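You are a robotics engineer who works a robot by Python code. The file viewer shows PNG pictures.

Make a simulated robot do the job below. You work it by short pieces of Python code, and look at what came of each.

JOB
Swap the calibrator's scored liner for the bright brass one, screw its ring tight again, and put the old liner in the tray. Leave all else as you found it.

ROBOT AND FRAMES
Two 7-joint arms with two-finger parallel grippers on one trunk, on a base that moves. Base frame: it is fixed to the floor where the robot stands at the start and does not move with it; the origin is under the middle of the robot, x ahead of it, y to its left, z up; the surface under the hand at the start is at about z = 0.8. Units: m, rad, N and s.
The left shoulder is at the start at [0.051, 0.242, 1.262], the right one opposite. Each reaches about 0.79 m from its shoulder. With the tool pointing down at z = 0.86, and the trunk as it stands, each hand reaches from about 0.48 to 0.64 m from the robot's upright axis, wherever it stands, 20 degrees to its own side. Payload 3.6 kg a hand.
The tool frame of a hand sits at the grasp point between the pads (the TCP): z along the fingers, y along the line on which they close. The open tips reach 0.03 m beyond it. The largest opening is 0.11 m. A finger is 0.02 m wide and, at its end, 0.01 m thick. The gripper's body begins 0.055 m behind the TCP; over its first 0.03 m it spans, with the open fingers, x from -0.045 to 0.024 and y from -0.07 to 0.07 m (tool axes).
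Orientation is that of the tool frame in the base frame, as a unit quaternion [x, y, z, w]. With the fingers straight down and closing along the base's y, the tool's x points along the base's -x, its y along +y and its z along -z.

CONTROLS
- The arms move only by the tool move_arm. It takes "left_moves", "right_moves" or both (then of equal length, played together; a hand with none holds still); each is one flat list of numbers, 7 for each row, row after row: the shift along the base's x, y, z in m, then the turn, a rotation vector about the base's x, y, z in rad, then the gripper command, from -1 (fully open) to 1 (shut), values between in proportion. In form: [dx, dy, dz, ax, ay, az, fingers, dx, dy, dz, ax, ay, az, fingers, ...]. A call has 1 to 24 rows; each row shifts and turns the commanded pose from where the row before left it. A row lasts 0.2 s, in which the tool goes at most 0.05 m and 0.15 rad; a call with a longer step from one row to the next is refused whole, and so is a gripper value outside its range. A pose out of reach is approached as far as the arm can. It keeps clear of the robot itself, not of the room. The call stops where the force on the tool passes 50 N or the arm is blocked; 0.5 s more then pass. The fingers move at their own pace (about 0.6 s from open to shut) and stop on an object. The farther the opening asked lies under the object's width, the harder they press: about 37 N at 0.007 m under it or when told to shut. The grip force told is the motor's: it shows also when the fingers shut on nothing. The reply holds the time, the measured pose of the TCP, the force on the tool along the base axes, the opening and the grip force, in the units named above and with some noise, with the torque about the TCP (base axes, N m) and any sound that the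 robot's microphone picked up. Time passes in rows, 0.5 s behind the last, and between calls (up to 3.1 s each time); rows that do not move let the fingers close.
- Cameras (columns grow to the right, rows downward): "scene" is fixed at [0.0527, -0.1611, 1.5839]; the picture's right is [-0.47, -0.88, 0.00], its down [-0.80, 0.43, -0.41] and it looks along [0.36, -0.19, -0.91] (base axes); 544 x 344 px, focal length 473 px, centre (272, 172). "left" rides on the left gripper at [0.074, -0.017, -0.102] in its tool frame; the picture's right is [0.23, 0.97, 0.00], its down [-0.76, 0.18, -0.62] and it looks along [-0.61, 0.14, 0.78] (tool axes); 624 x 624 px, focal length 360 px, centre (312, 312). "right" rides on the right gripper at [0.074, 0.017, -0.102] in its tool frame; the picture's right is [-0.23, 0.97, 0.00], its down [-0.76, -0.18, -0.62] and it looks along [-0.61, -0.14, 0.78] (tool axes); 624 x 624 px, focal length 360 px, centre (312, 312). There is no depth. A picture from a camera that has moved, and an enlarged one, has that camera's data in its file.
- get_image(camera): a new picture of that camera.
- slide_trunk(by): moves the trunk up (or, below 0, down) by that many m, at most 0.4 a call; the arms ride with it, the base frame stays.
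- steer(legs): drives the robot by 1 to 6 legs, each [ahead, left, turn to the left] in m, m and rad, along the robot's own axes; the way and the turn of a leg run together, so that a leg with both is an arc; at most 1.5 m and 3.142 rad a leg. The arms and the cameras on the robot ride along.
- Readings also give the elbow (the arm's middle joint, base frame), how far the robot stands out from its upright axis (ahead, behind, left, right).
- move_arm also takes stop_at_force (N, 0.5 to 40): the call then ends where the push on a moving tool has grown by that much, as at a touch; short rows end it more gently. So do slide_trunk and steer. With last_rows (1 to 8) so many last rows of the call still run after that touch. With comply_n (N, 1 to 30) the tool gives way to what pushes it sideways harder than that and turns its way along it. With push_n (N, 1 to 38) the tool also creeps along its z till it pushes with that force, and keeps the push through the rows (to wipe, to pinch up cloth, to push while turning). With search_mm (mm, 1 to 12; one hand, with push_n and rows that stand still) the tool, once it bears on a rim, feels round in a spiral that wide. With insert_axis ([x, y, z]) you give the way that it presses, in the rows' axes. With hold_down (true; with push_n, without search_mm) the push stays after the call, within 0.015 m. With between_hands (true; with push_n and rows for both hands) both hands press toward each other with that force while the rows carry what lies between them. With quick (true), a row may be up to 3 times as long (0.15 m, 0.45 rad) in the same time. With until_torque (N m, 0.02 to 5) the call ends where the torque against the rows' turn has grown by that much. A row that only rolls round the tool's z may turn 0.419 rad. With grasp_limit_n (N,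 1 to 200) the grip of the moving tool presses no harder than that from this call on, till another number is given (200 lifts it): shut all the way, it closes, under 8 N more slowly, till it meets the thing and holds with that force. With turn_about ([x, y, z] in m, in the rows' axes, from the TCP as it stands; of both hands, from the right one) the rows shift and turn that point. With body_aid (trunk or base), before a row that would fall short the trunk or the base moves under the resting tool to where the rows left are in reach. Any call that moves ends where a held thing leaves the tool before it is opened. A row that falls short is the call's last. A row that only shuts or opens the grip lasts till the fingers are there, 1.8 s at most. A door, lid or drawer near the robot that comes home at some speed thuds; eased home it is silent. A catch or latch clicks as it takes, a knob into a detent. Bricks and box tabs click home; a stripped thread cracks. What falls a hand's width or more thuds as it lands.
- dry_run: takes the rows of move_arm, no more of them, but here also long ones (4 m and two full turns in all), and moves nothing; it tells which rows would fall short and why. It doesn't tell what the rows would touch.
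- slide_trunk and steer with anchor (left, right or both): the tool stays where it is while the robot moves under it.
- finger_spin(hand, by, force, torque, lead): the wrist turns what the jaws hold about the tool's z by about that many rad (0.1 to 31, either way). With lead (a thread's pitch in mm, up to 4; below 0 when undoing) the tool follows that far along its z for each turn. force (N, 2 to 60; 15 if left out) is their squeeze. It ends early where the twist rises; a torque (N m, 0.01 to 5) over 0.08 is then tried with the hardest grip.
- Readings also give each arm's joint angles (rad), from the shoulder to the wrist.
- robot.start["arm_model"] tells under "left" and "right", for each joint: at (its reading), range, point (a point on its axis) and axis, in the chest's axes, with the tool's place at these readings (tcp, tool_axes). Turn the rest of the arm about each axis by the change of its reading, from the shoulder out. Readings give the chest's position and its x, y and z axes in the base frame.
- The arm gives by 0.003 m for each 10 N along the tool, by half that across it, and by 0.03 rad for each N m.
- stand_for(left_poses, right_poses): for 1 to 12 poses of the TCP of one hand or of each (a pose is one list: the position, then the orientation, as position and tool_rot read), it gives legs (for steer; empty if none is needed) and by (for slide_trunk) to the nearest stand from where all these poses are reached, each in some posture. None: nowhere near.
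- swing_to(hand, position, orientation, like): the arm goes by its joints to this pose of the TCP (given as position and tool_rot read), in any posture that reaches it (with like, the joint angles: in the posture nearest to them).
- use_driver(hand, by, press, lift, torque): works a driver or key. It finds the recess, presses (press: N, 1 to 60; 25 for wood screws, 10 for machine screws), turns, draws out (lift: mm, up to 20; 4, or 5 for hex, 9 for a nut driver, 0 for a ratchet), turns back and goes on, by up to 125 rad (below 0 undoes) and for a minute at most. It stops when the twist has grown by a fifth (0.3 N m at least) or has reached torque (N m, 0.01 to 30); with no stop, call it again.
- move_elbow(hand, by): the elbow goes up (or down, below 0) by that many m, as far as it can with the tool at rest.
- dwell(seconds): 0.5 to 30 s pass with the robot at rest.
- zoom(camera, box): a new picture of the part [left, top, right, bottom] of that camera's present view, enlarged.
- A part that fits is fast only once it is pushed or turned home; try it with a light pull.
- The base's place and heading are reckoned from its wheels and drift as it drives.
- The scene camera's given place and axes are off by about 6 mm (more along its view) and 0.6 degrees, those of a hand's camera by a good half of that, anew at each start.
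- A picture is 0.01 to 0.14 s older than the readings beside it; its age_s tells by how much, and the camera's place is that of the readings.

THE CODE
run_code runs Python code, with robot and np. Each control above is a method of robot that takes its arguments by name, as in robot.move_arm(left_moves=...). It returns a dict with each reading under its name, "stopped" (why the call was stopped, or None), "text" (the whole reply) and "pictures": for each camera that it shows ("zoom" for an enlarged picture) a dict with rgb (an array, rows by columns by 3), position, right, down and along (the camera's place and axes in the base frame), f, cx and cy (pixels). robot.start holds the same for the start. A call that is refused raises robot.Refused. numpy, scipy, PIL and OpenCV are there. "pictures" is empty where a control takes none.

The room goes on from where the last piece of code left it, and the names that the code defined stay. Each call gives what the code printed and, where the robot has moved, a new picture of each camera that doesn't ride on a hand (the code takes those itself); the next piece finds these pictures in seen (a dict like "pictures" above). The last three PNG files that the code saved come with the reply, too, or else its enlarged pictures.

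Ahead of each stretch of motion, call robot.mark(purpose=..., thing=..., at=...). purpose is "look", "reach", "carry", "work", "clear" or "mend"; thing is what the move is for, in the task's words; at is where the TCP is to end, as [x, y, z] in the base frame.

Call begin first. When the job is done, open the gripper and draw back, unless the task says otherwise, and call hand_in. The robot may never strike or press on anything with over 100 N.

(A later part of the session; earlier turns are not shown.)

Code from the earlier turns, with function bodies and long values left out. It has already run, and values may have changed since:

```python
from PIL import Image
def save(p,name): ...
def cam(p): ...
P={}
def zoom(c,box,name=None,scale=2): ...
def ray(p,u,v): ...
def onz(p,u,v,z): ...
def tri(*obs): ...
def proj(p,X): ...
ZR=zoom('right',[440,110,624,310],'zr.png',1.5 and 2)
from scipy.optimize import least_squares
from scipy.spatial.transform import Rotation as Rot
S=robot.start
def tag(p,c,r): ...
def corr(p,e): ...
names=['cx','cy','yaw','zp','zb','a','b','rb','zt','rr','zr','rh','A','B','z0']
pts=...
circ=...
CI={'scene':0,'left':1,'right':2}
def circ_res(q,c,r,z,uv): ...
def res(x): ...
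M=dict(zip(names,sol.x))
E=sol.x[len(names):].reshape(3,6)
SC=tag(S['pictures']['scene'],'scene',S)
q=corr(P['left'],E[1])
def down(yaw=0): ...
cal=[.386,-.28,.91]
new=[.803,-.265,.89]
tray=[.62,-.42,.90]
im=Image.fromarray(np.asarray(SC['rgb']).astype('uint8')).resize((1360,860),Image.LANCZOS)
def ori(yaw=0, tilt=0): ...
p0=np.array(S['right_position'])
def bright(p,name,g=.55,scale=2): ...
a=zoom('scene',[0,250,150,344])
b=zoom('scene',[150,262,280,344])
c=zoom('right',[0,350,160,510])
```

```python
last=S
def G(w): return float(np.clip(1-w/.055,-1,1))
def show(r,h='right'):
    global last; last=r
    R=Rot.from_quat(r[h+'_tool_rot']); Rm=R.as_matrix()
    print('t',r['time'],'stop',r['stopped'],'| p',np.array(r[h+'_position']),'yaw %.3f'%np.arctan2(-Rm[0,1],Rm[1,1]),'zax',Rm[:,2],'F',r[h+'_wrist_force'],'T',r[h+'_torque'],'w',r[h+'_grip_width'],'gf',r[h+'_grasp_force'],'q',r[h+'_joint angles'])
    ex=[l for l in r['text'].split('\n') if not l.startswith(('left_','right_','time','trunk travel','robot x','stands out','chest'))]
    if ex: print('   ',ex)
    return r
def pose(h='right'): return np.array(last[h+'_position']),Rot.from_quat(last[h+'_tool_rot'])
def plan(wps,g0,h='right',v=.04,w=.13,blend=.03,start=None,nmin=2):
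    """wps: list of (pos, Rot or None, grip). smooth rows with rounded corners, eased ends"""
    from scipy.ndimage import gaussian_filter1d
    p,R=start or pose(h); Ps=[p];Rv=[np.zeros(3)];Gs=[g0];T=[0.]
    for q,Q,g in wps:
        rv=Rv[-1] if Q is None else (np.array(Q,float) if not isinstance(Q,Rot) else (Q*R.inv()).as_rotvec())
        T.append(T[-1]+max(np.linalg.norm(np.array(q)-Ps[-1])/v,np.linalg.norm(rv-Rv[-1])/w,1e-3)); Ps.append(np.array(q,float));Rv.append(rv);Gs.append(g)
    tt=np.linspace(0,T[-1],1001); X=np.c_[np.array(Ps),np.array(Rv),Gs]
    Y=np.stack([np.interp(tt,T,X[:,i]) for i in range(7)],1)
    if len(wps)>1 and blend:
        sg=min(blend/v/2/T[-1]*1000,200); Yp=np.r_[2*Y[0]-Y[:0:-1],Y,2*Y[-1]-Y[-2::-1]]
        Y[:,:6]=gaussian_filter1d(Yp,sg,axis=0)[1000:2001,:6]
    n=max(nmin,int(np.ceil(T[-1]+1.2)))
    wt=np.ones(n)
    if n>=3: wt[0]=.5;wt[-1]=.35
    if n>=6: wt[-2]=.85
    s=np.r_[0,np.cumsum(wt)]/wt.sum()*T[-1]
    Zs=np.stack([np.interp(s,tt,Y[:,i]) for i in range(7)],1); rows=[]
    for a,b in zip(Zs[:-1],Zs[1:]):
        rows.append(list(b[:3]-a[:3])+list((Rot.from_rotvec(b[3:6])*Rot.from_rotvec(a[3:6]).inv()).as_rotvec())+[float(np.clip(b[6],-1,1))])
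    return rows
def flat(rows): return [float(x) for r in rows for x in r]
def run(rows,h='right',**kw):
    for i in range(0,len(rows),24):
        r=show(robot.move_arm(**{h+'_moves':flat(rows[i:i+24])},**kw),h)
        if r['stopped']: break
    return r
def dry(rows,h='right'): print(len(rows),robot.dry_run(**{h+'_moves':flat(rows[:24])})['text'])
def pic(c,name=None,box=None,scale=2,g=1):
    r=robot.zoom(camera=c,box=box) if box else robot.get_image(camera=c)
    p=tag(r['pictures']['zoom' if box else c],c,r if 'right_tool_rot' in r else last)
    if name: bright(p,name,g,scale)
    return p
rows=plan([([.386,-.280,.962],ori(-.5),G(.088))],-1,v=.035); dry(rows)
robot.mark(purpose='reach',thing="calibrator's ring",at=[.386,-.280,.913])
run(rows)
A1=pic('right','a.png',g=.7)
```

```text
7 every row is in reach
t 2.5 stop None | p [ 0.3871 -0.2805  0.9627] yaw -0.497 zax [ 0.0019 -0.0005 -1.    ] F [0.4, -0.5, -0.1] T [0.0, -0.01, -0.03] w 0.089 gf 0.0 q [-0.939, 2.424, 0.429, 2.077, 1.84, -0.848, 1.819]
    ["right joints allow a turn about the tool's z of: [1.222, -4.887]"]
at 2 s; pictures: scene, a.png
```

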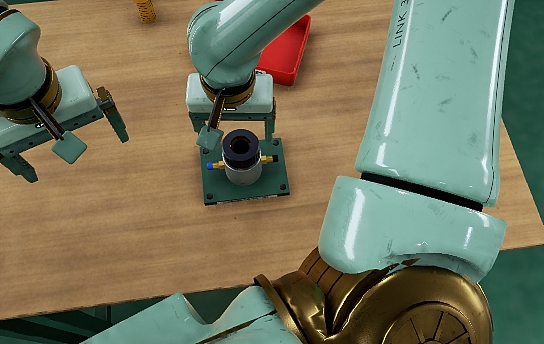

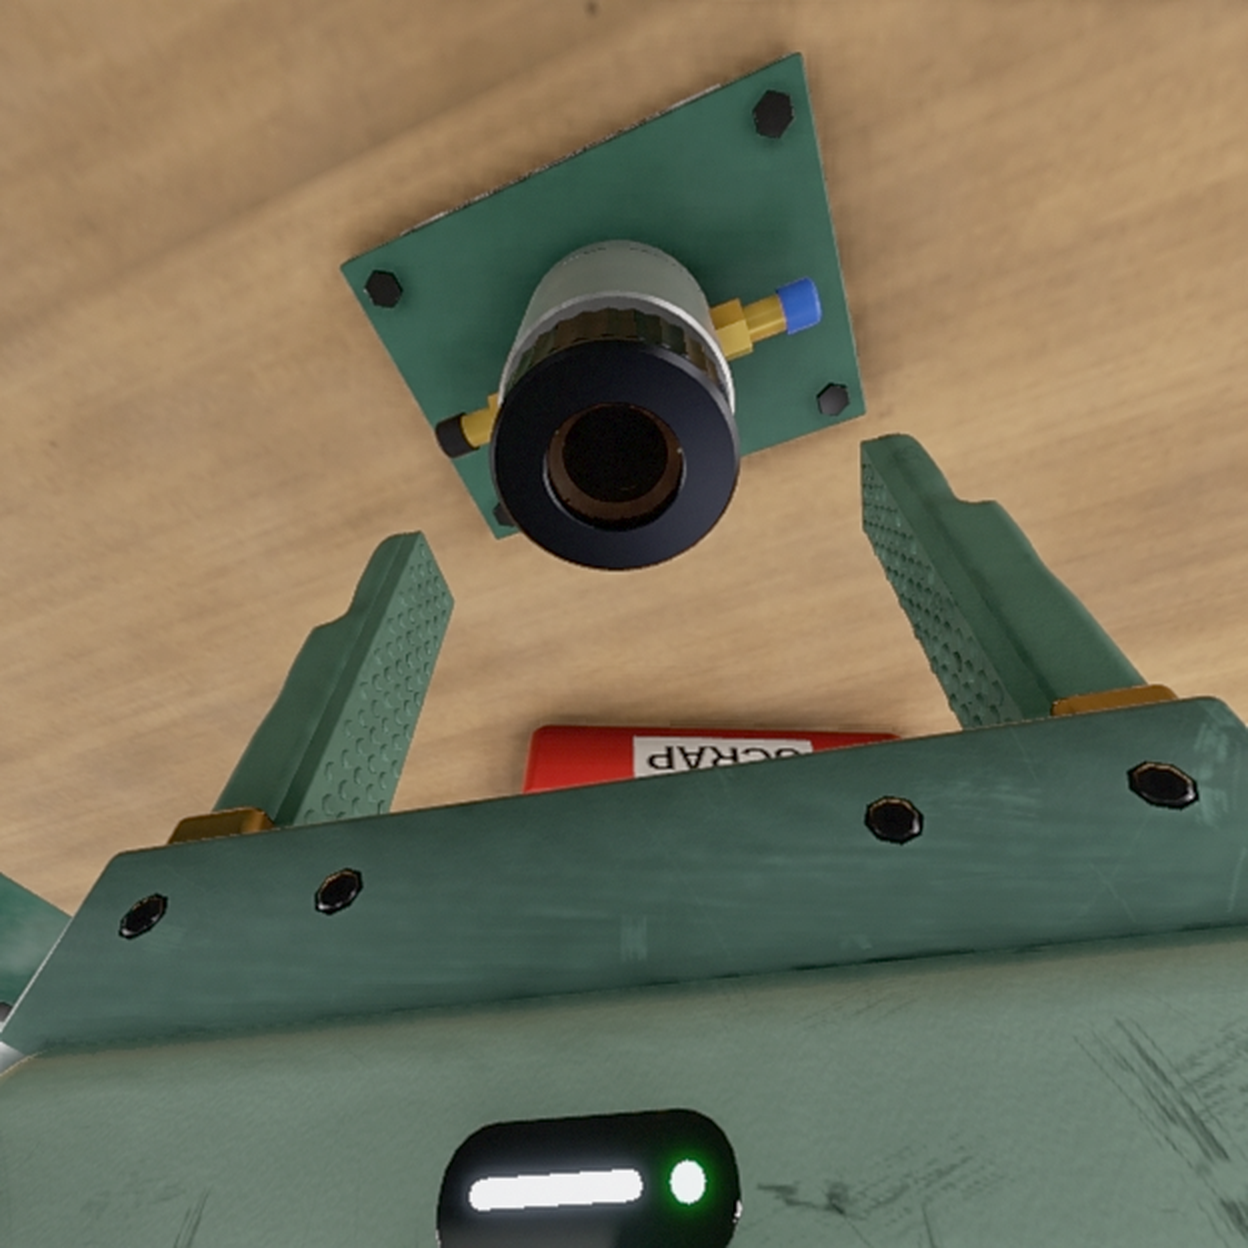

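```python
pts+=[(A1,773,115,'bolt',-1,1,2),(A1,382,289,'bolt',-1,-1,2),(A1,834,401,'bolt',1,1,2),(A1,802,53,'ct',-1,1,2),(A1,340,266,'ct',-1,-1,2),(A1,866,413,'ct',1,1,2),(A1,496,540,'ct',1,-1,2)]
circ+=[(A1,'rr','zr',2,[(615,346),(496,460),(736,455),(617,569)]),(A1,'rh','zr',2,[(614,403),(545,466),(685,466),(615,531)]),(A1,'rb','zt',2,[(617,293)]),(A1,'rb','zp',2,[(618,240)])]
tips=[(A1,419,531,1,-1,.089,2),(A1,454,600,-1,-1,.089,2),(A1,861,443,1,1,.089,2),(A1,863,524,-1,1,.089,2),
(P['right'],187.5,270,1,-1,.11,1),(P['right'],205,304,-1,-1,.11,1),(ZR,213,657,1,1,.11,2),(ZR,206,915,-1,1,.11,2),
(P['left'],185,208,1,-1,.11,1),(P['left'],185,250,-1,-1,.11,1),(P['left'],452,267,1,1,.11,1),(P['left'],434,301,-1,1,.11,1)]
names+=['fx','fz','fy']; M.update(fx=.01,fz=.03,fy=0)
def res2(x):
    m=dict(zip(names,x)); E=x[len(names):].reshape(3,6); out=list(res(x))
    for p,u,v,sx,sy,w,sc in tips:
        q=corr(p,E[CI[p['cam']]]); X=p['tcp']+p['R']@np.array([sx*m['fx'],sy*(w/2+m['fy']),m['fz']])
        out+=list((proj(q,X)-np.array([u,v])/sc)/(1.2*p['f']/360))
    out+=[(m['fz']-.03)/.001,m['fy']/.001]
    return np.array(out)
sol=least_squares(res2,np.r_[[M[k] for k in names],E.ravel()],x_scale=.01)
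M=dict(zip(names,sol.x));E=sol.x[len(names):].reshape(3,6)
sd=np.sqrt(np.diag(np.linalg.inv(sol.jac.T@sol.jac)))
for k,s_ in zip(names,sd): print(k,round(M[k],4),round(s_,4))
print(E); print(np.round(sol.fun,1))
print(last['text'])
```

```text
cx 0.3821 0.0005
cy -0.2828 0.0004
yaw -0.3543 0.0021
zp 0.8161 0.0012
zb 0.8188 0.0012
a 0.0439 0.0002
b 0.064 0.0002
rb 0.0319 0.0002
zt 0.876 0.0012
rr 0.0285 0.0001
zr 0.9089 0.0011
rh 0.0167 0.0001
A 0.0546 0.0002
B 0.0748 0.0002
z0 0.8031 0.0014
fx 0.0095 0.0002
fz 0.0307 0.0009
fy 0.0019 0.0004
[[-0.002   0.0013 -0.0046 -0.0038  0.0001  0.0018]
 [ 0.0005 -0.003  -0.0032  0.008   0.0011 -0.0009]
 [ 0.0052 -0.0031 -0.0015  0.0042  0.0015 -0.007 ]]
[-0.1 -0.   0.2  0.3  0.2  0.   0.1 -0.1  0.5 -0.2  0.3  0.2  0.1 -0.4
  0.7 -0.2 -0.6  1.1 -0.1  0.6 -0.  -1.1 -0.2 -0.1 -0.4 -0.5  0.2 -0.1
 -0.2 -0.   0.3 -0.7  0.5  0.1  0.6  1.3 -0.1  0.4  1.1  0.6  0.7  0.3
  0.1  0.2  0.8  0.3 -0.4  0.3  0.6  0.8  0.1  0.3  0.5  0.3 -0.6  0.1
  0.2  0.1 -0.5 -0.2 -0.1 -0.5 -0.7 -0.2  0.3  0.5  1.1  1.2 -0.2  0.5
  0.2  0.2  0.6 -0.7  1.1 -0.4 -0.1 -1.3 -1.  -0.   1.7  0.8 -0.9 -1.3
  0.9  0.  -2.2  1.6 -0.3 -0.9  0.8  0.6 -0.8 -0.9 -0.1  0.2  0.3  0.2
 -0.5  0.6  0.1  0.5 -0.3 -0.4  0.3 -0.6 -0.5  0.   0.3  0.2 -1.2 -1.3
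  2.   0.3 -0.2  2.1 -1.2 -0.6  1.   0.4 -1.8  0.3  0.4  0.7 -0.9  0.5
 -1.5  1.1 -1.5  1.  -0.4 -0.9 -0.3 -0.7  0.8 -1.   0.7 -0.5  0.4  0.6
 -0.2  0.5  0.5 -0.2 -0.2 -0.2  0.7  1.9]
time: 2.5
left_position: [0.4053, -0.0688, 1.0624]
left_tool_rot: [0.0, 1.0, 0.0, -0.001]
left_wrist_force: [-0.4, 0.1, -0.4]
left_torque: [0.01, -0.01, -0.01]
left_grip_width: 0.1102
left_grasp_force: 0.0
left_joint angles: [1.696, 0.009, -1.651, 1.538, -2.091, 1.803, -2.178]
left_elbow: [0.3634, 0.2169, 1.2758]
right_position: [0.3871, -0.2805, 0.9627]
right_tool_rot: [0.246, 0.969, 0.0, 0.001]
right_wrist_force: [0.4, -0.5, -0.1]
right_torque: [0.0, -0.01, -0.03]
right_grip_width: 0.089
right_grasp_force: 0.0
right_joint angles: [-0.939, 2.424, 0.429, 2.077, 1.84, -0.848, 1.819]
right_elbow: [0.2711, -0.4385, 1.365]
right joints allow a turn about the tool's z of: [1.222, -4.887]
trunk travel left (down, up): [-0.377, 0.386]
robot x, y, heading: [0.0012, 0.0031, 0.0]
stands out: [0.465, 0.272, 0.296, 0.515]
chest position: [0.0321, 0.0009, 1.2642]
chest axes: [[0.9962, 0.0, -0.0868], [0.0, 1.0, 0.0002], [0.0868, -0.0002, 0.9962]]
at 2 s; pictures: none, as the robot has not moved
```

```python
rows=plan([([.3825,-.2825,.915],ori(-.5),G(.074))],G(.088),v=.025)
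run(rows)
A2=pic('right','a.png',box=[200,170,460,430],g=.6)
q=corr(A2,E[2]); print(proj(q,[M['cx'],M['cy'],M['zr']])*2)
r=show(robot.move_arm(right_moves=[0,0,0,0,0,0,1]+[0,0,0,0,0,0,1]*2))
A3=pic('right','b.png',box=[200,170,460,430],g=.6)
```

```text
t 3.8 stop None | p [ 0.3822 -0.2805  0.9131] yaw -0.507 zax [-0.0024 -0.0014 -1.    ] F [0.0, 0.5, 0.9] T [-0.01, 0.02, 0.01] w 0.0755 gf 0.0 q [-1.086, 2.457, 0.421, 2.021, 1.686, -0.754, 1.89]
    ["right joints allow a turn about the tool's z of: [1.047, -4.887]"]
[578.4027 649.8761]
t 4.7 stop None | p [ 0.3808 -0.2824  0.9136] yaw -0.507 zax [-0.0044 -0.0009 -1.    ] F [-0.2, -3.6, 0.4] T [0.03, -0.1, 0.02] w 0.0589 gf 36.9 q [-1.082, 2.457, 0.421, 2.021, 1.689, -0.756, 1.887]
    ["right joints allow a turn about the tool's z of: [1.047, -4.887]"]
at 5 s; pictures: scene, a.png, b.png
```

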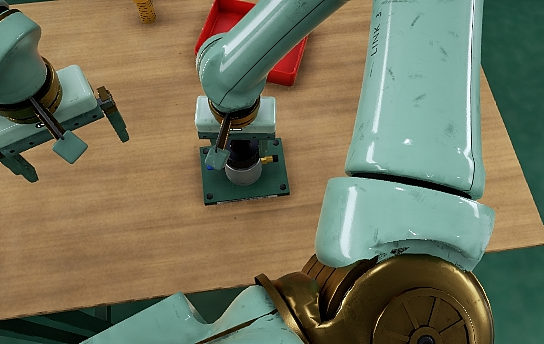

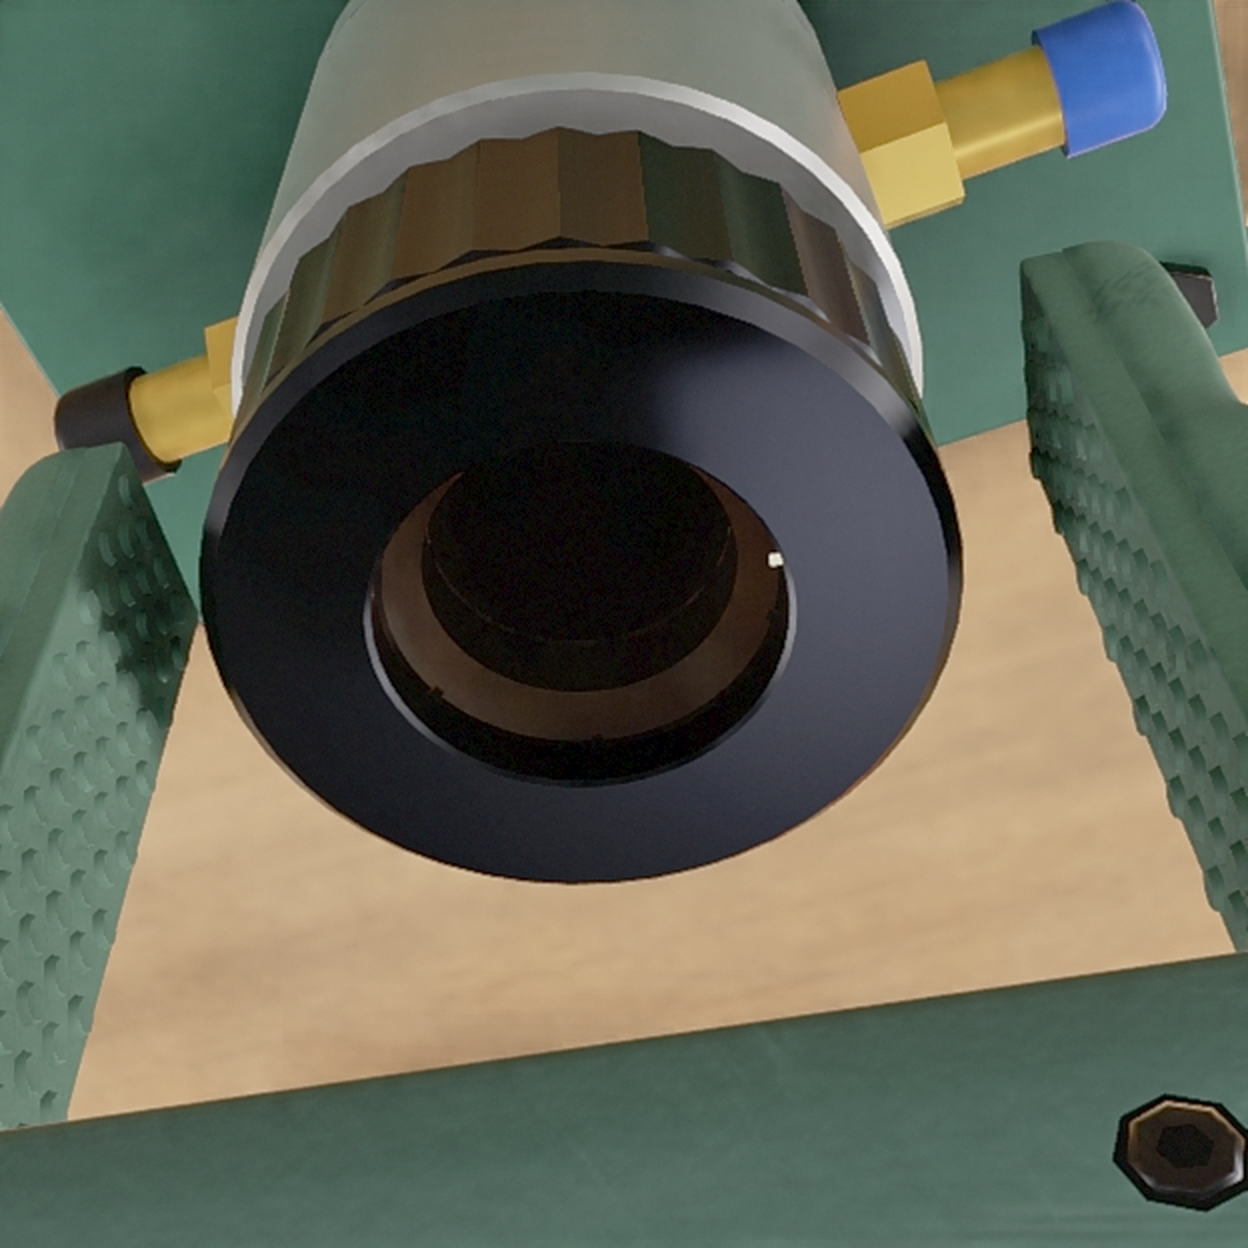

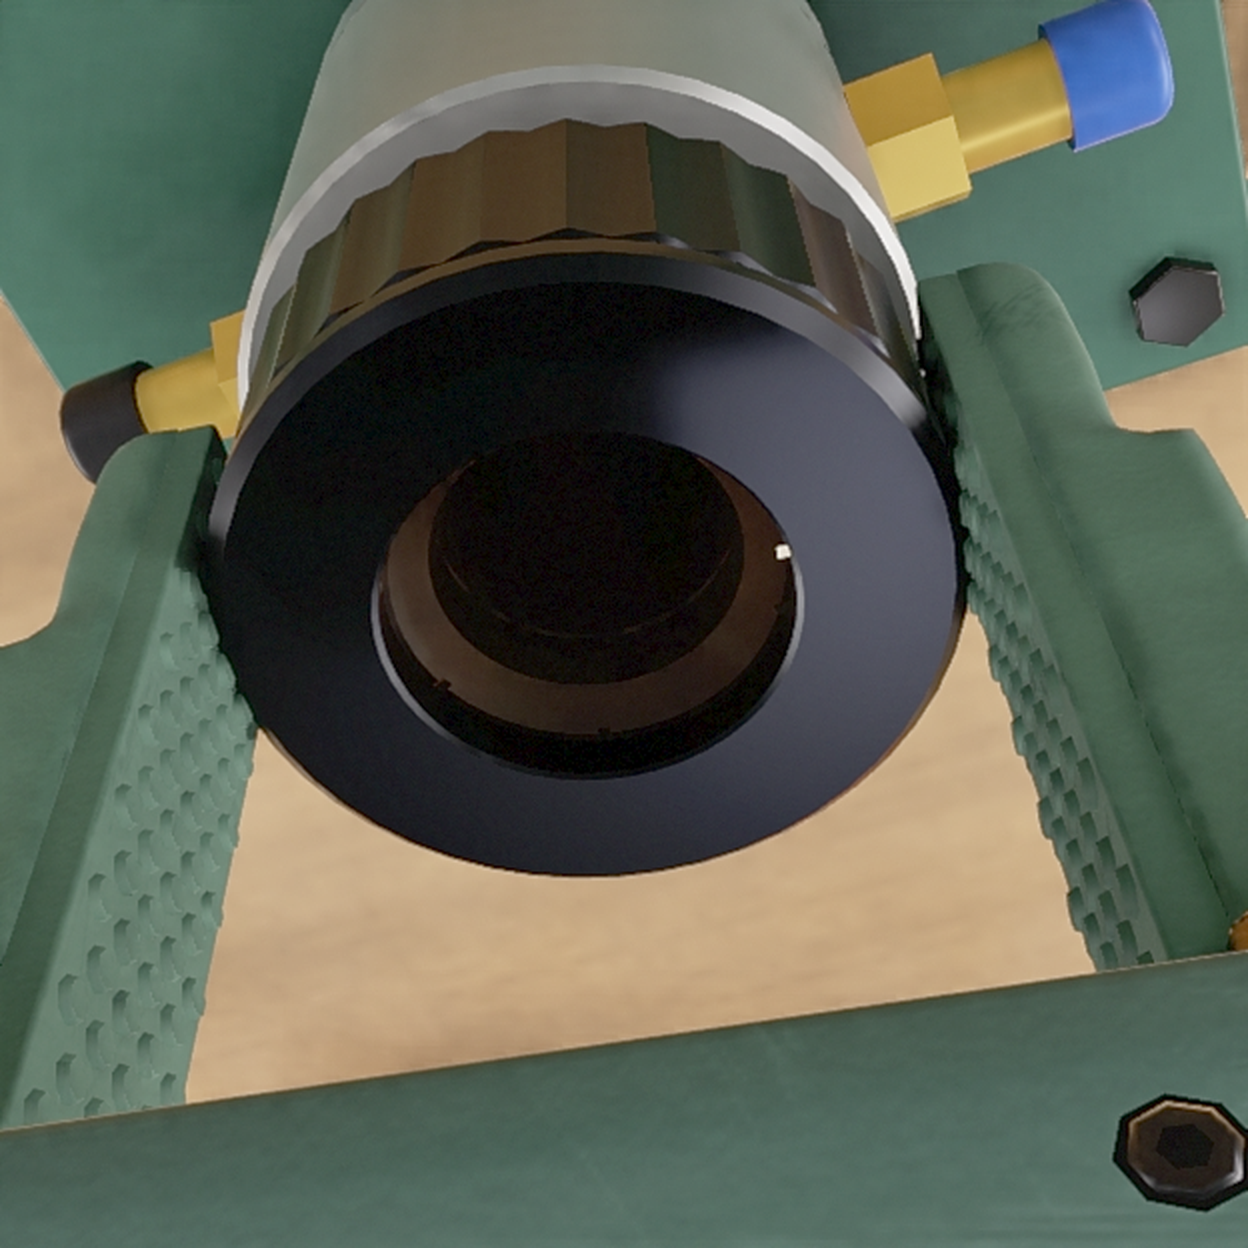

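```python
robot.mark(purpose='work',thing="calibrator's ring (unscrew)",at=[.381,-.2825,.918])
r=show(robot.move_arm(right_moves=[-.0004,-.0008,0,0,0,.025,1, 0,0,0,0,0,.025,1]))
r=show(robot.move_arm(right_moves=[0,0,0,0,0,.05,1]))
r=show(robot.move_arm(right_moves=[0,0,0,0,0,.1,1]))
A4=pic('right','b.png',box=[200,170,460,430],g=.6,scale=1.5)
```

```text
t 5.4 stop None | p [ 0.3807 -0.2825  0.9137] yaw -0.456 zax [-0.0043 -0.001  -1.    ] F [-2.1, 0.1, 0.4] T [0.19, -0.09, -0.02] w 0.0589 gf 37.4 q [-1.084, 2.454, 0.421, 2.019, 1.693, -0.757, 1.833]
    ["right joints allow a turn about the tool's z of: [1.222, -4.887]"]
t 5.9 stop None | p [ 0.3807 -0.2826  0.9137] yaw -0.401 zax [-0.0059  0.0012 -1.    ] F [-1.7, -1.3, 0.9] T [0.28, -0.11, 0.04] w 0.0589 gf 37.2 q [-1.086, 2.452, 0.424, 2.018, 1.695, -0.761, 1.775]
    ["right joints allow a turn about the tool's z of: [1.222, -4.712]"]
t 6.5 stop None | p [ 0.3807 -0.2828  0.9137] yaw -0.303 zax [-0.0062 -0.0011 -1.    ] F [-0.3, 2.5, 0.7] T [-0.39, 0.12, -0.06] w 0.0589 gf 36.5 q [-1.087, 2.449, 0.426, 2.018, 1.695, -0.764, 1.677]
    ["right joints allow a turn about the tool's z of: [1.222, -4.712]"]
at 6 s; pictures: scene, b.png
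```

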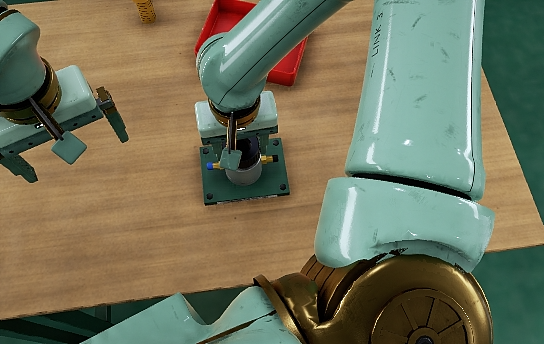

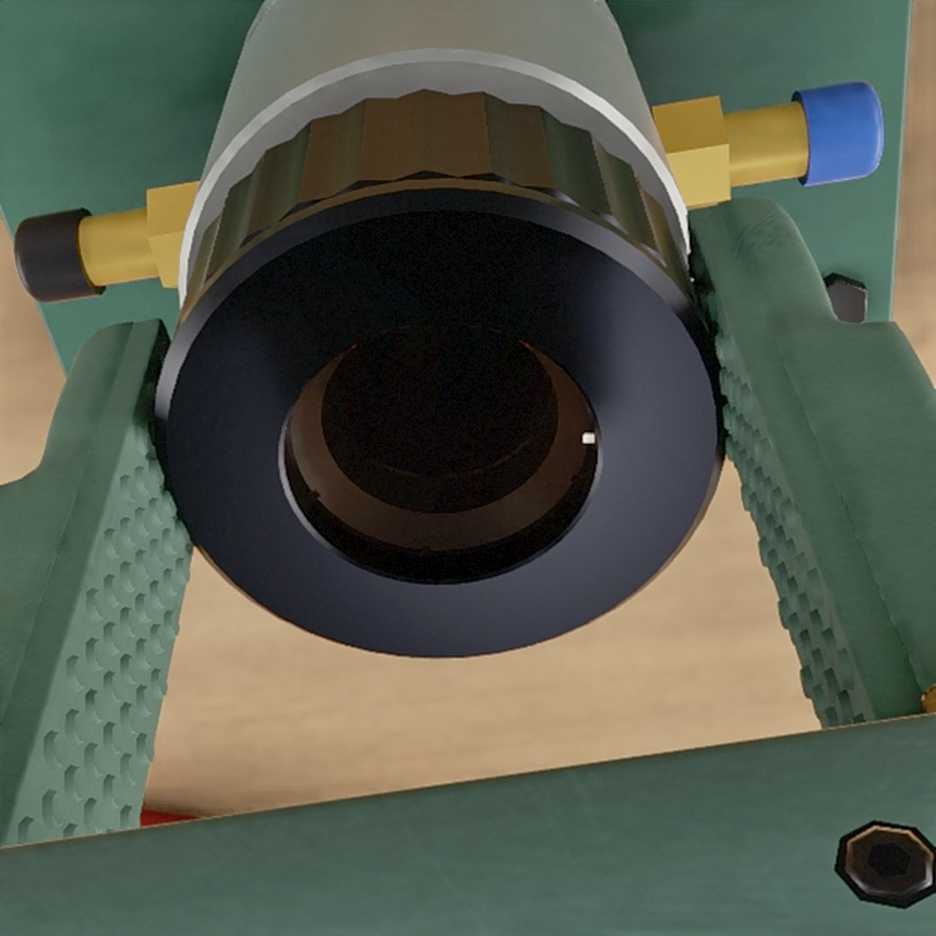

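```python
def twist(a,pitch=.002,g=1,step=.33,d=(0,0,0)):
    n=max(1,int(np.ceil(abs(a)/step)))
    return [[d[0]/n,d[1]/n,d[2]/n+a/n*pitch/2/np.pi,0,0,a/n,g] for _ in range(n)]
r=run(twist(1.3,pitch=0))
A5=pic('right','b.png',g=.6,scale=1.5)
```

```text
t 7.7 stop None | p [ 0.3818 -0.2845  0.9151] yaw 1.002 zax [ 0.0002 -0.0045 -1.    ] F [3.0, -5.4, 2.3] T [0.02, 0.03, -0.07] w 0.0588 gf 37.0 q [-1.121, 2.391, 0.492, 2.023, 1.674, -0.845, 0.394]
    ["right joints allow a turn about the tool's z of: [2.618, -3.316]"]
at 8 s; pictures: scene, b.png
```

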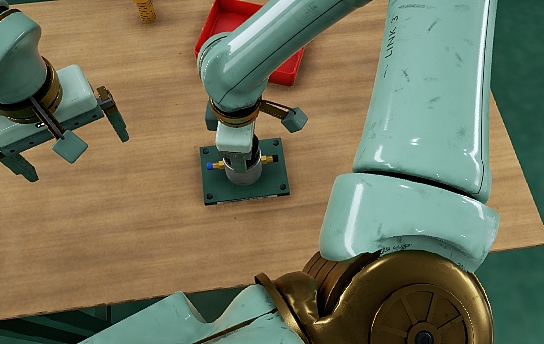

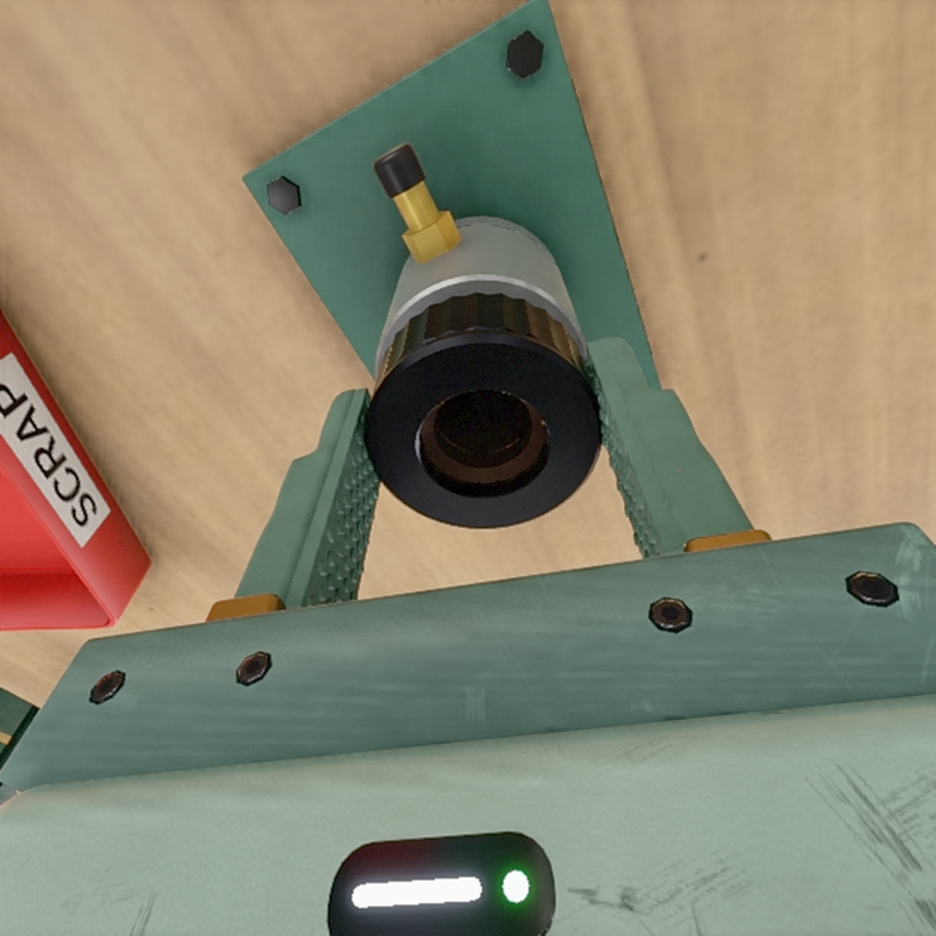

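```python
C=np.array([.3823,-.2829])
rows=twist(2.2,pitch=.0035)
e=np.array([-.0005,-.0016]); prev=np.array([.3812,-.2833])
for i,row in enumerate(rows):
    a=2.2*(i+1)/len(rows); t=C+np.array([[np.cos(a),-np.sin(a)],[np.sin(a),np.cos(a)]])@e
    row[0:2]=t-prev; prev=t
rows[0][2]+=.001
r=run(rows)
A6=pic('right','b.png',g=.6,scale=1.5)
L1=pic('left','a.png',box=[0,0,110,110],g=.6,scale=1.5)
```

```text
Traceback (most recent call last):
  File "code13", line 9, in <module>
    r=run(rows)
  File "code8", line 36, in run
    r=show(robot.move_arm(**{h+'_moves':flat(rows[i:i+24])},**kw),h)
           ~~~~~~~~~~~~~~^^^^^^^^^^^^^^^^^^^^^^^^^^^^^^^^^^^^^^^^
Refused: row 1 steps farther than a row can; nothing moved
at 8 s; pictures: scene
```

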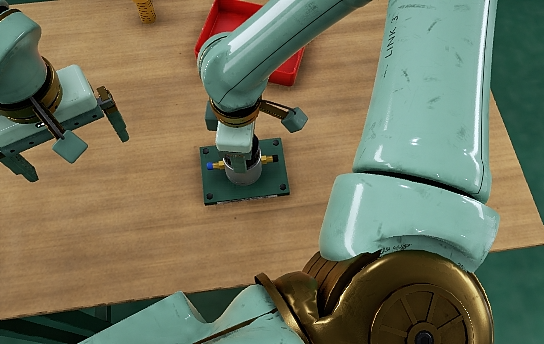

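```python
rows=twist(2.2,pitch=.0035,step=.148)
e=np.array([-.0005,-.0016]); prev=np.array([.3812,-.2833])
for i,row in enumerate(rows):
    a=2.2*(i+1)/len(rows); t=C+np.array([[np.cos(a),-np.sin(a)],[np.sin(a),np.cos(a)]])@e
    row[0:2]=t-prev; prev=t
rows[0][2]+=.001
r=run(rows)
A6=pic('right','b.png',g=.6,scale=1.5)
L1=pic('left','a.png',box=[0,0,110,110],g=.6,scale=1.5)
```

```text
t 11.1 stop None | p [ 0.3849 -0.2821  0.9166] yaw -3.084 zax [ 0.0019  0.0021 -1.    ] F [5.2, 0.5, -4.3] T [0.06, 0.03, -0.08] w 0.0588 gf 36.6 q [-1.164, 2.334, 0.576, 2.018, 1.681, -0.923, -1.805]
    ["right joints allow a turn about the tool's z of: [4.887, -1.222]"]
at 11 s; pictures: scene, b.png, a.png
```

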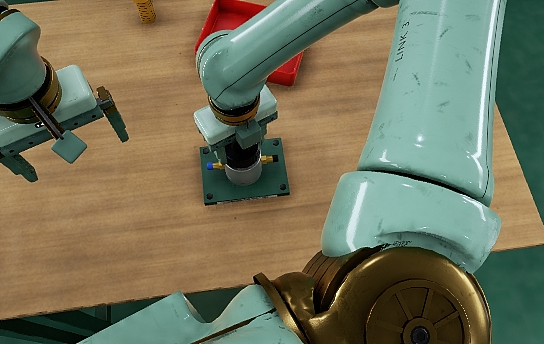

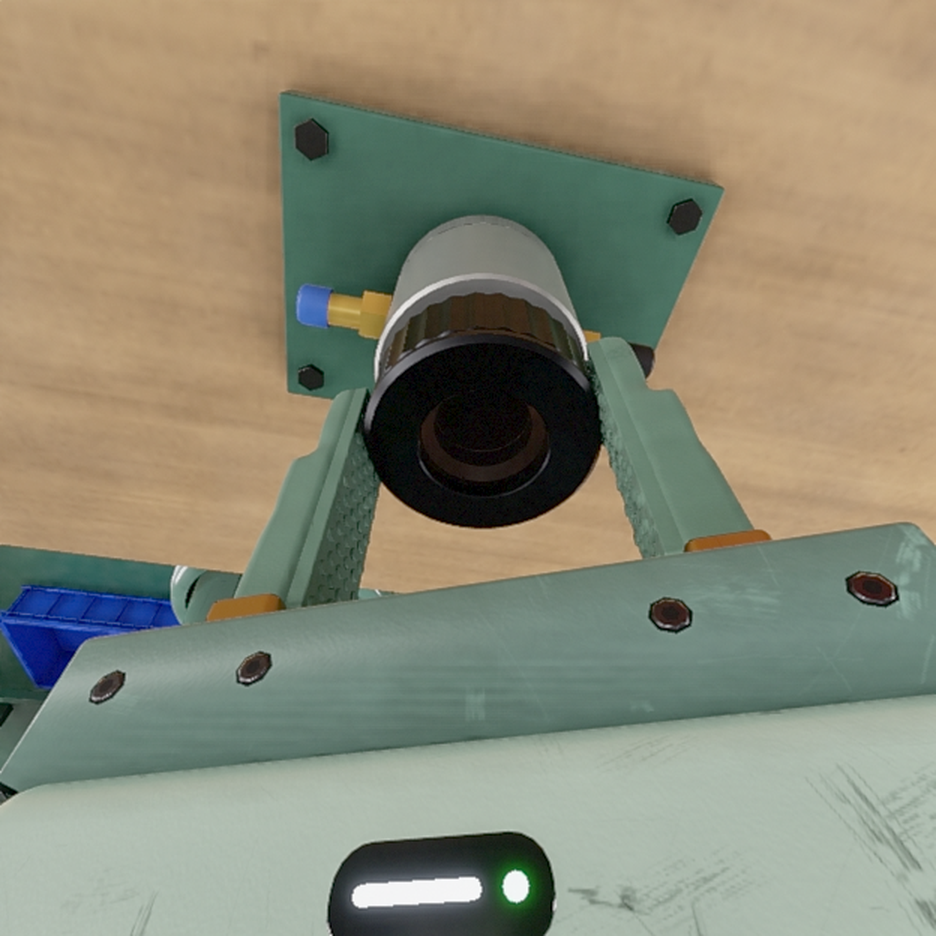

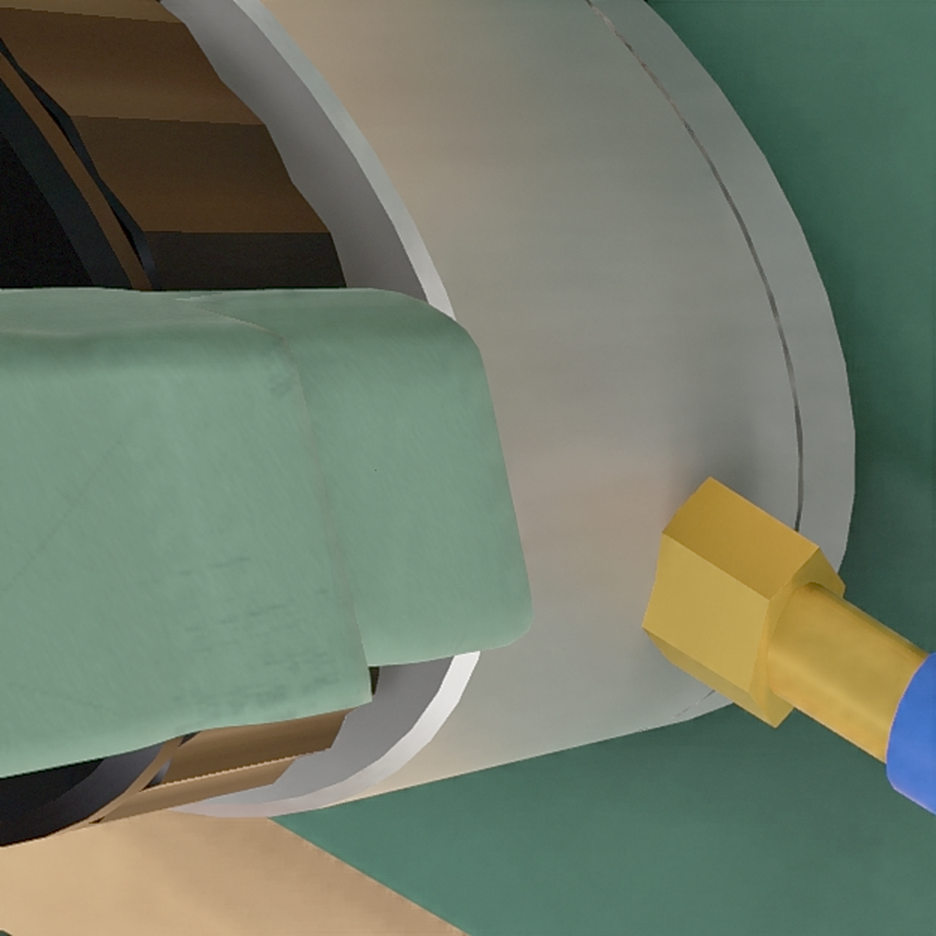

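```python
def roll(a,g,pitch=0,step=.41,d=(0,0,0)):
    n=max(1,int(np.ceil(abs(a)/step)))
    return [[d[0]/n,d[1]/n,d[2]/n+a/n*pitch/2/np.pi,0,0,a/n,g] for _ in range(n)]
go=G(.072)
rows=[[0,0,0,0,0,0,go],[-.0011,-.0005,-.0008,0,0,-.12,go]]+roll(-4.05,go)+[[0,0,0,0,0,0,go],[0,0,0,0,0,0,1]]
r=run(rows)
rows=[[0,0,.001,0,0,.12,1]]+roll(4.05,1,pitch=.004,step=.37)
try: r=run(rows)
except robot.Refused as ex: print('refused',ex)
```

```text
t 16.1 stop None | p [ 0.3828 -0.2825  0.9162] yaw -0.972 zax [-0.0027 -0.0008 -1.    ] F [3.3, 1.2, 1.4] T [0.03, -0.13, 0.01] w 0.0597 gf 36.7 q [-1.087, 2.428, 0.447, 2.023, 1.696, -0.791, 2.351]
    ["right joints allow a turn about the tool's z of: [0.698, -5.236]"]
t 19.0 stop None | p [ 0.384  -0.2829  0.918 ] yaw -3.084 zax [ 0.0059  0.0022 -1.    ] F [5.1, -1.6, -3.0] T [0.0, -0.02, -0.02] w 0.0597 gf 36.7 q [-1.161, 2.321, 0.585, 2.03, 1.679, -0.941, -1.796]
    ["right joints allow a turn about the tool's z of: [4.887, -1.222]"]
at 19 s; pictures: scene
```

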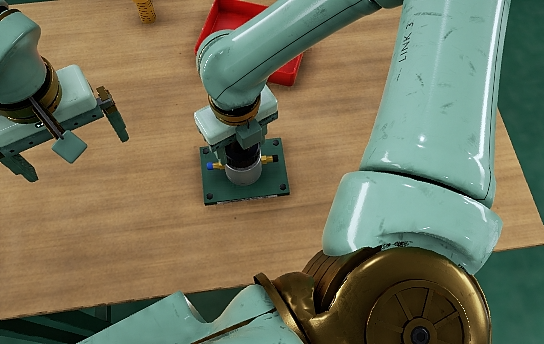

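```python
rows=[[0,0,0,0,0,0,go],[.0006,0,-.0015,0,0,-.12,go]]+roll(-4.05,go)+[[0,0,0,0,0,0,go],[0,0,0,0,0,0,1]]
r=run(rows)
rows=[[0,0,.0012,0,0,.12,1]]+roll(4.05,1,pitch=.004,step=.37)
r=run(rows)
A7=pic('scene','a.png',box=[197,122,287,192],g=.7)
```

```text
t 23.9 stop None | p [ 0.3838 -0.2833  0.9177] yaw -0.972 zax [-0.0045  0.0001 -1.    ] F [1.8, -0.7, 2.5] T [-0.01, -0.01, 0.0] w 0.0587 gf 37.1 q [-1.033, 2.466, 0.391, 2.037, 1.723, -0.74, 2.327]
    ["right joints allow a turn about the tool's z of: [0.698, -5.236]"]
t 27.0 stop None | p [ 0.3834 -0.2839  0.918 ] yaw -3.084 zax [-0.0021  0.0039 -1.    ] F [-0.6, 1.5, -7.0] T [0.1, 0.12, 0.03] w 0.0587 gf 37.2 q [-1.152, 2.321, 0.579, 2.032, 1.686, -0.941, -1.801]
    ["right joints allow a turn about the tool's z of: [4.887, -1.222]"]
at 27 s; pictures: scene, a.png
```

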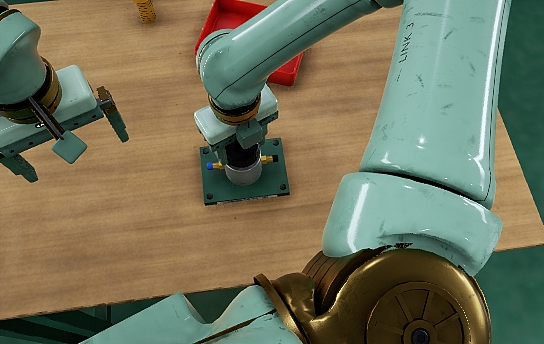

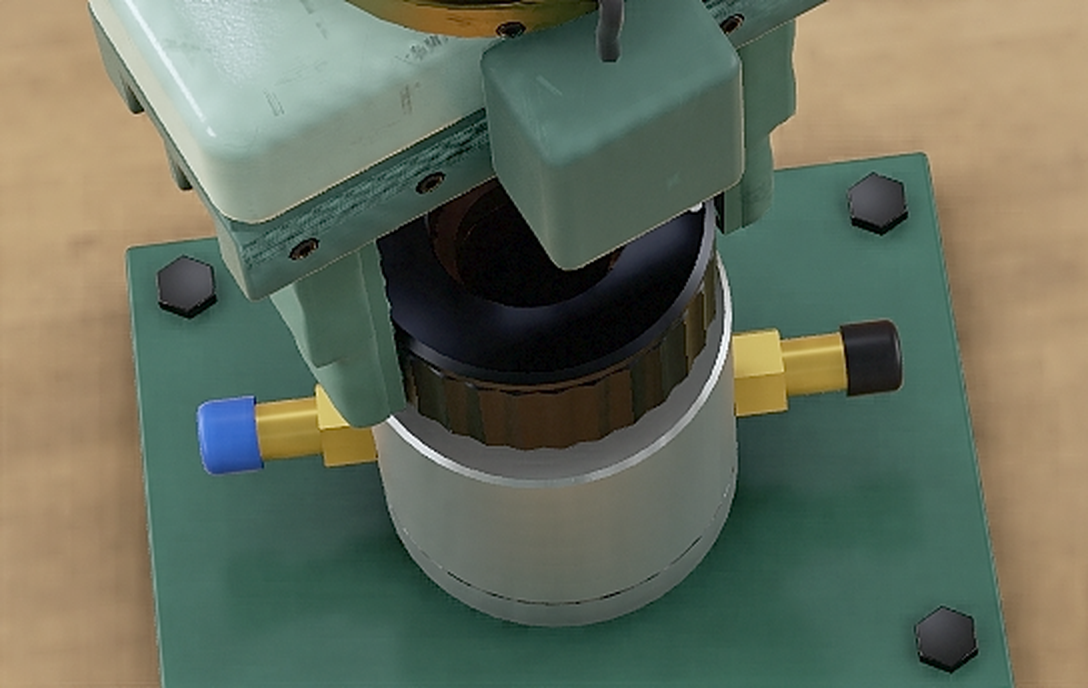

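```python
total=12.04
def undo_stroke():
    global total
    rows=[[0,0,0,0,0,0,go],[0,0,-.0018,0,0,-.12,go]]+roll(-4.05,go)+[[0,0,0,0,0,0,go],[0,0,0,0,0,0,1]]
    r=run(rows)
    rows=[[0,0,.0018,0,0,.12,1]]+roll(4.05,1,pitch=.002,step=.37)
    r=run(rows); total+=4.17
    return r
r=undo_stroke()
A7=pic('scene','a.png',box=[197,122,287,192],g=.7)
```

```text
t 31.3 stop None | p [ 0.3823 -0.2837  0.9199] yaw -0.969 zax [-0.0001 -0.0045 -1.    ] F [-1.2, 1.1, -0.2] T [0.0, -0.03, 0.03] w 0.0591 gf 37.0 q [-1.077, 2.433, 0.442, 2.026, 1.702, -0.791, 2.346]
    ["right joints allow a turn about the tool's z of: [0.698, -5.236]"]
t 34.2 stop None | p [ 0.3848 -0.2833  0.9211] yaw -3.082 zax [-0.0001  0.002  -1.    ] F [0.4, -1.2, -2.4] T [-0.06, -0.02, 0.0] w 0.059 gf 36.9 q [-1.14, 2.334, 0.564, 2.03, 1.695, -0.925, -1.808]
    ["right joints allow a turn about the tool's z of: [4.887, -1.222]"]
at 34 s; pictures: scene, a.png
```

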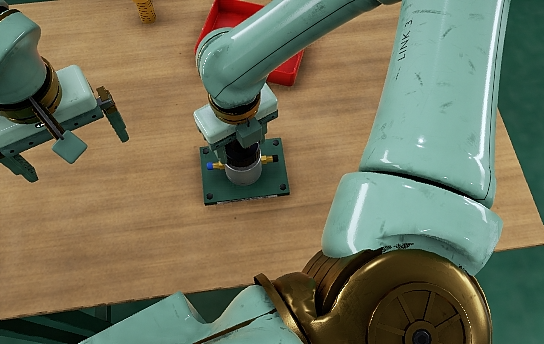

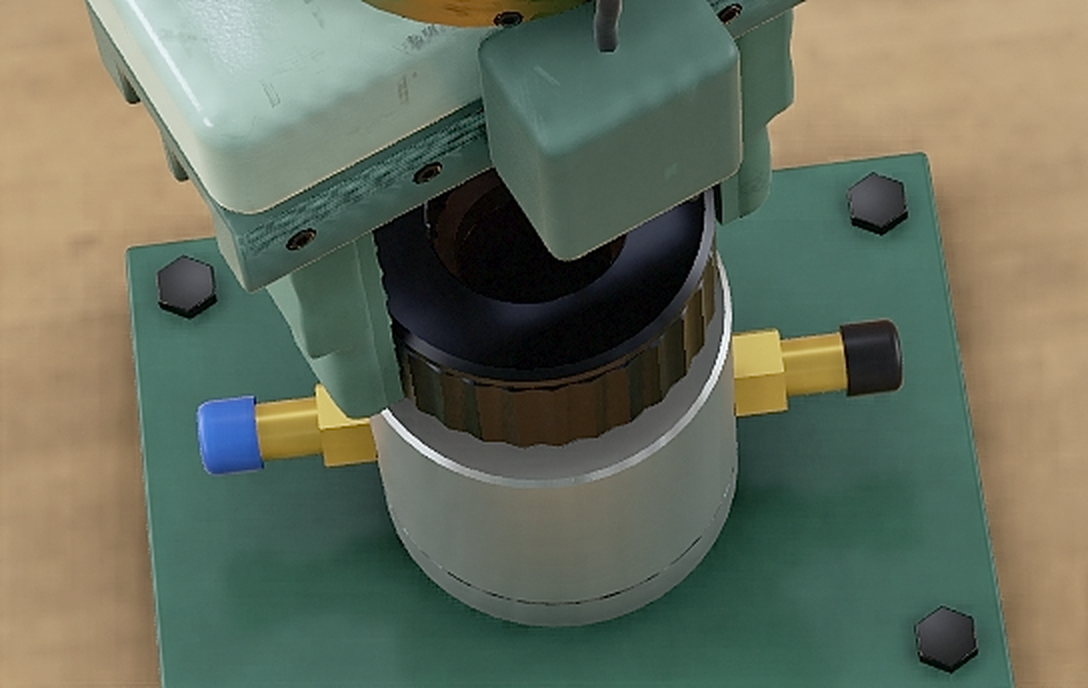

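```python
r=run([[0,0,.002,0,0,0,1],[0,0,0,0,0,0,1],[0,0,0,0,0,0,1]],stop_at_force=6)
```

```text
t 34.9 stop None | p [ 0.3848 -0.2834  0.9211] yaw -3.082 zax [-0.0001  0.004  -1.    ] F [1.5, -0.4, -5.8] T [0.01, -0.06, -0.01] w 0.0592 gf 36.9 q [-1.138, 2.334, 0.564, 2.032, 1.695, -0.925, -1.808]
    ["right joints allow a turn about the tool's z of: [4.887, -1.222]"]
at 35 s; pictures: scene
```

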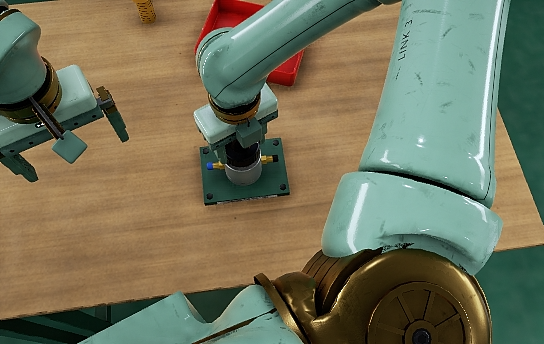

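```python
def undo_stroke(dn=.003,up=.003):
    global total
    rows=[[0,0,0,0,0,0,go],[0,0,-dn,0,0,-.12,go]]+roll(-4.05,go)+[[0,0,0,0,0,0,go],[0,0,0,0,0,0,1]]
    r=run(rows)
    rows=[[0,0,up,0,0,.12,1]]+roll(4.05,1,pitch=.002,step=.37)
    r=run(rows); total+=4.17
    return r
r=undo_stroke(.004)
A7=pic('scene','a.png',box=[197,122,287,192],g=.7)
```

```text
t 39.2 stop None | p [ 0.3847 -0.2835  0.9211] yaw -0.965 zax [-0.0062  0.001  -1.    ] F [1.8, -1.3, 1.0] T [0.0, 0.02, -0.05] w 0.0594 gf 36.8 q [-1.063, 2.45, 0.419, 2.023, 1.721, -0.766, 2.32]
    ["right joints allow a turn about the tool's z of: [0.698, -5.236]"]
t 42.7 stop None | p [ 0.3832 -0.282   0.9266] yaw -3.082 zax [-0.0022  0.0059 -1.    ] F [-0.1, 0.4, -2.0] T [0.01, -0.03, -0.07] w 0.0594 gf 36.7 q [-1.094, 2.335, 0.541, 2.051, 1.719, -0.922, -1.815]
    ["right joints allow a turn about the tool's z of: [4.887, -1.222]"]
at 43 s; pictures: scene, a.png
```

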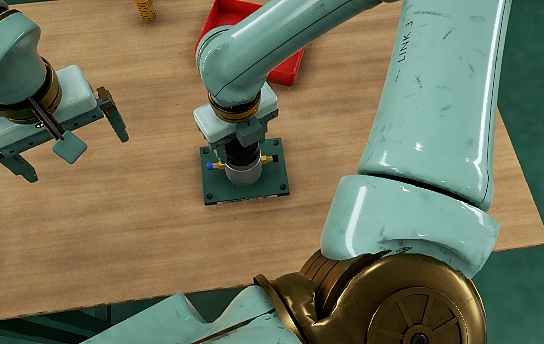

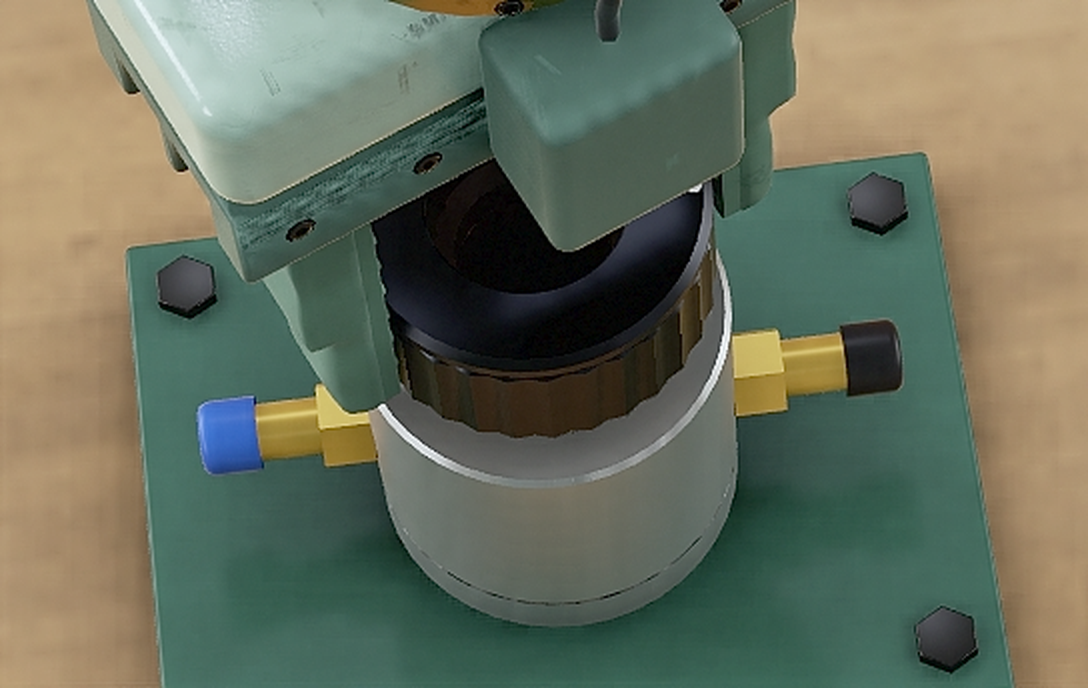

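```python
RP=np.array([.37,-.44])
robot.mark(purpose='carry',thing="calibrator's ring (set aside)",at=[.37,-.44,.838])
r=run([[0,0,.004,0,0,0,1]]*2,stop_at_force=9)
if not r['stopped'] and r['right_wrist_force'][2]>-4:
    p,_=pose()
    rows=plan([([p[0],p[1],.975],[0,0,-.2],1),([RP[0],RP[1]+.02,.96],[0,0,-1.1],1),([RP[0],RP[1],.852],[0,0,-1.7],1)],1,v=.035,w=.14,blend=.025)
    dry(rows); print(np.cumsum(np.array(rows)[:,:3],0)+p)
    r=run(rows)
    B1=pic('scene','a.png',box=[197,122,287,192],g=.7)
    B2=pic('left','b.png',box=[0,0,110,110],g=.6,scale=1.5)
    B3=pic('right','c.png',g=.6,scale=1.5)
```

```text
t 43.6 stop None | p [ 0.3833 -0.2832  0.931 ] yaw -3.082 zax [-0.0022  0.0059 -1.    ] F [0.1, -0.2, -1.8] T [0.03, 0.01, 0.01] w 0.0594 gf 37.2 q [-1.07, 2.328, 0.538, 2.063, 1.737, -0.934, -1.82]
    ["right joints allow a turn about the tool's z of: [4.887, -1.222]"]
14 every row is in reach
[[ 0.3833 -0.2832  0.9457]
 [ 0.383  -0.2863  0.9704]
 [ 0.3813 -0.3037  0.9727]
 [ 0.3793 -0.324   0.9705]
 [ 0.3774 -0.3444  0.9683]
 [ 0.3754 -0.3647  0.9661]
 [ 0.3734 -0.3851  0.9638]
 [ 0.3714 -0.4053  0.9615]
 [ 0.3701 -0.4205  0.9521]
 [ 0.37   -0.4257  0.9291]
 [ 0.37   -0.4302  0.905 ]
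 [ 0.37   -0.4346  0.8809]
 [ 0.37   -0.4384  0.8604]
 [ 0.37   -0.44    0.852 ]]
t 47.0 stop None | p [ 0.3699 -0.4384  0.8533] yaw 1.501 zax [-0.0028  0.0001 -1.    ] F [-0.7, 0.2, -0.6] T [0.0, 0.02, 0.03] w 0.0594 gf 36.6 q [-1.148, 2.131, 0.29, 1.754, 1.775, -0.653, -0.73]
    ["right joints allow a turn about the tool's z of: [4.538, -2.269]"]
at 47 s; pictures: scene, a.png, b.png, c.png
```

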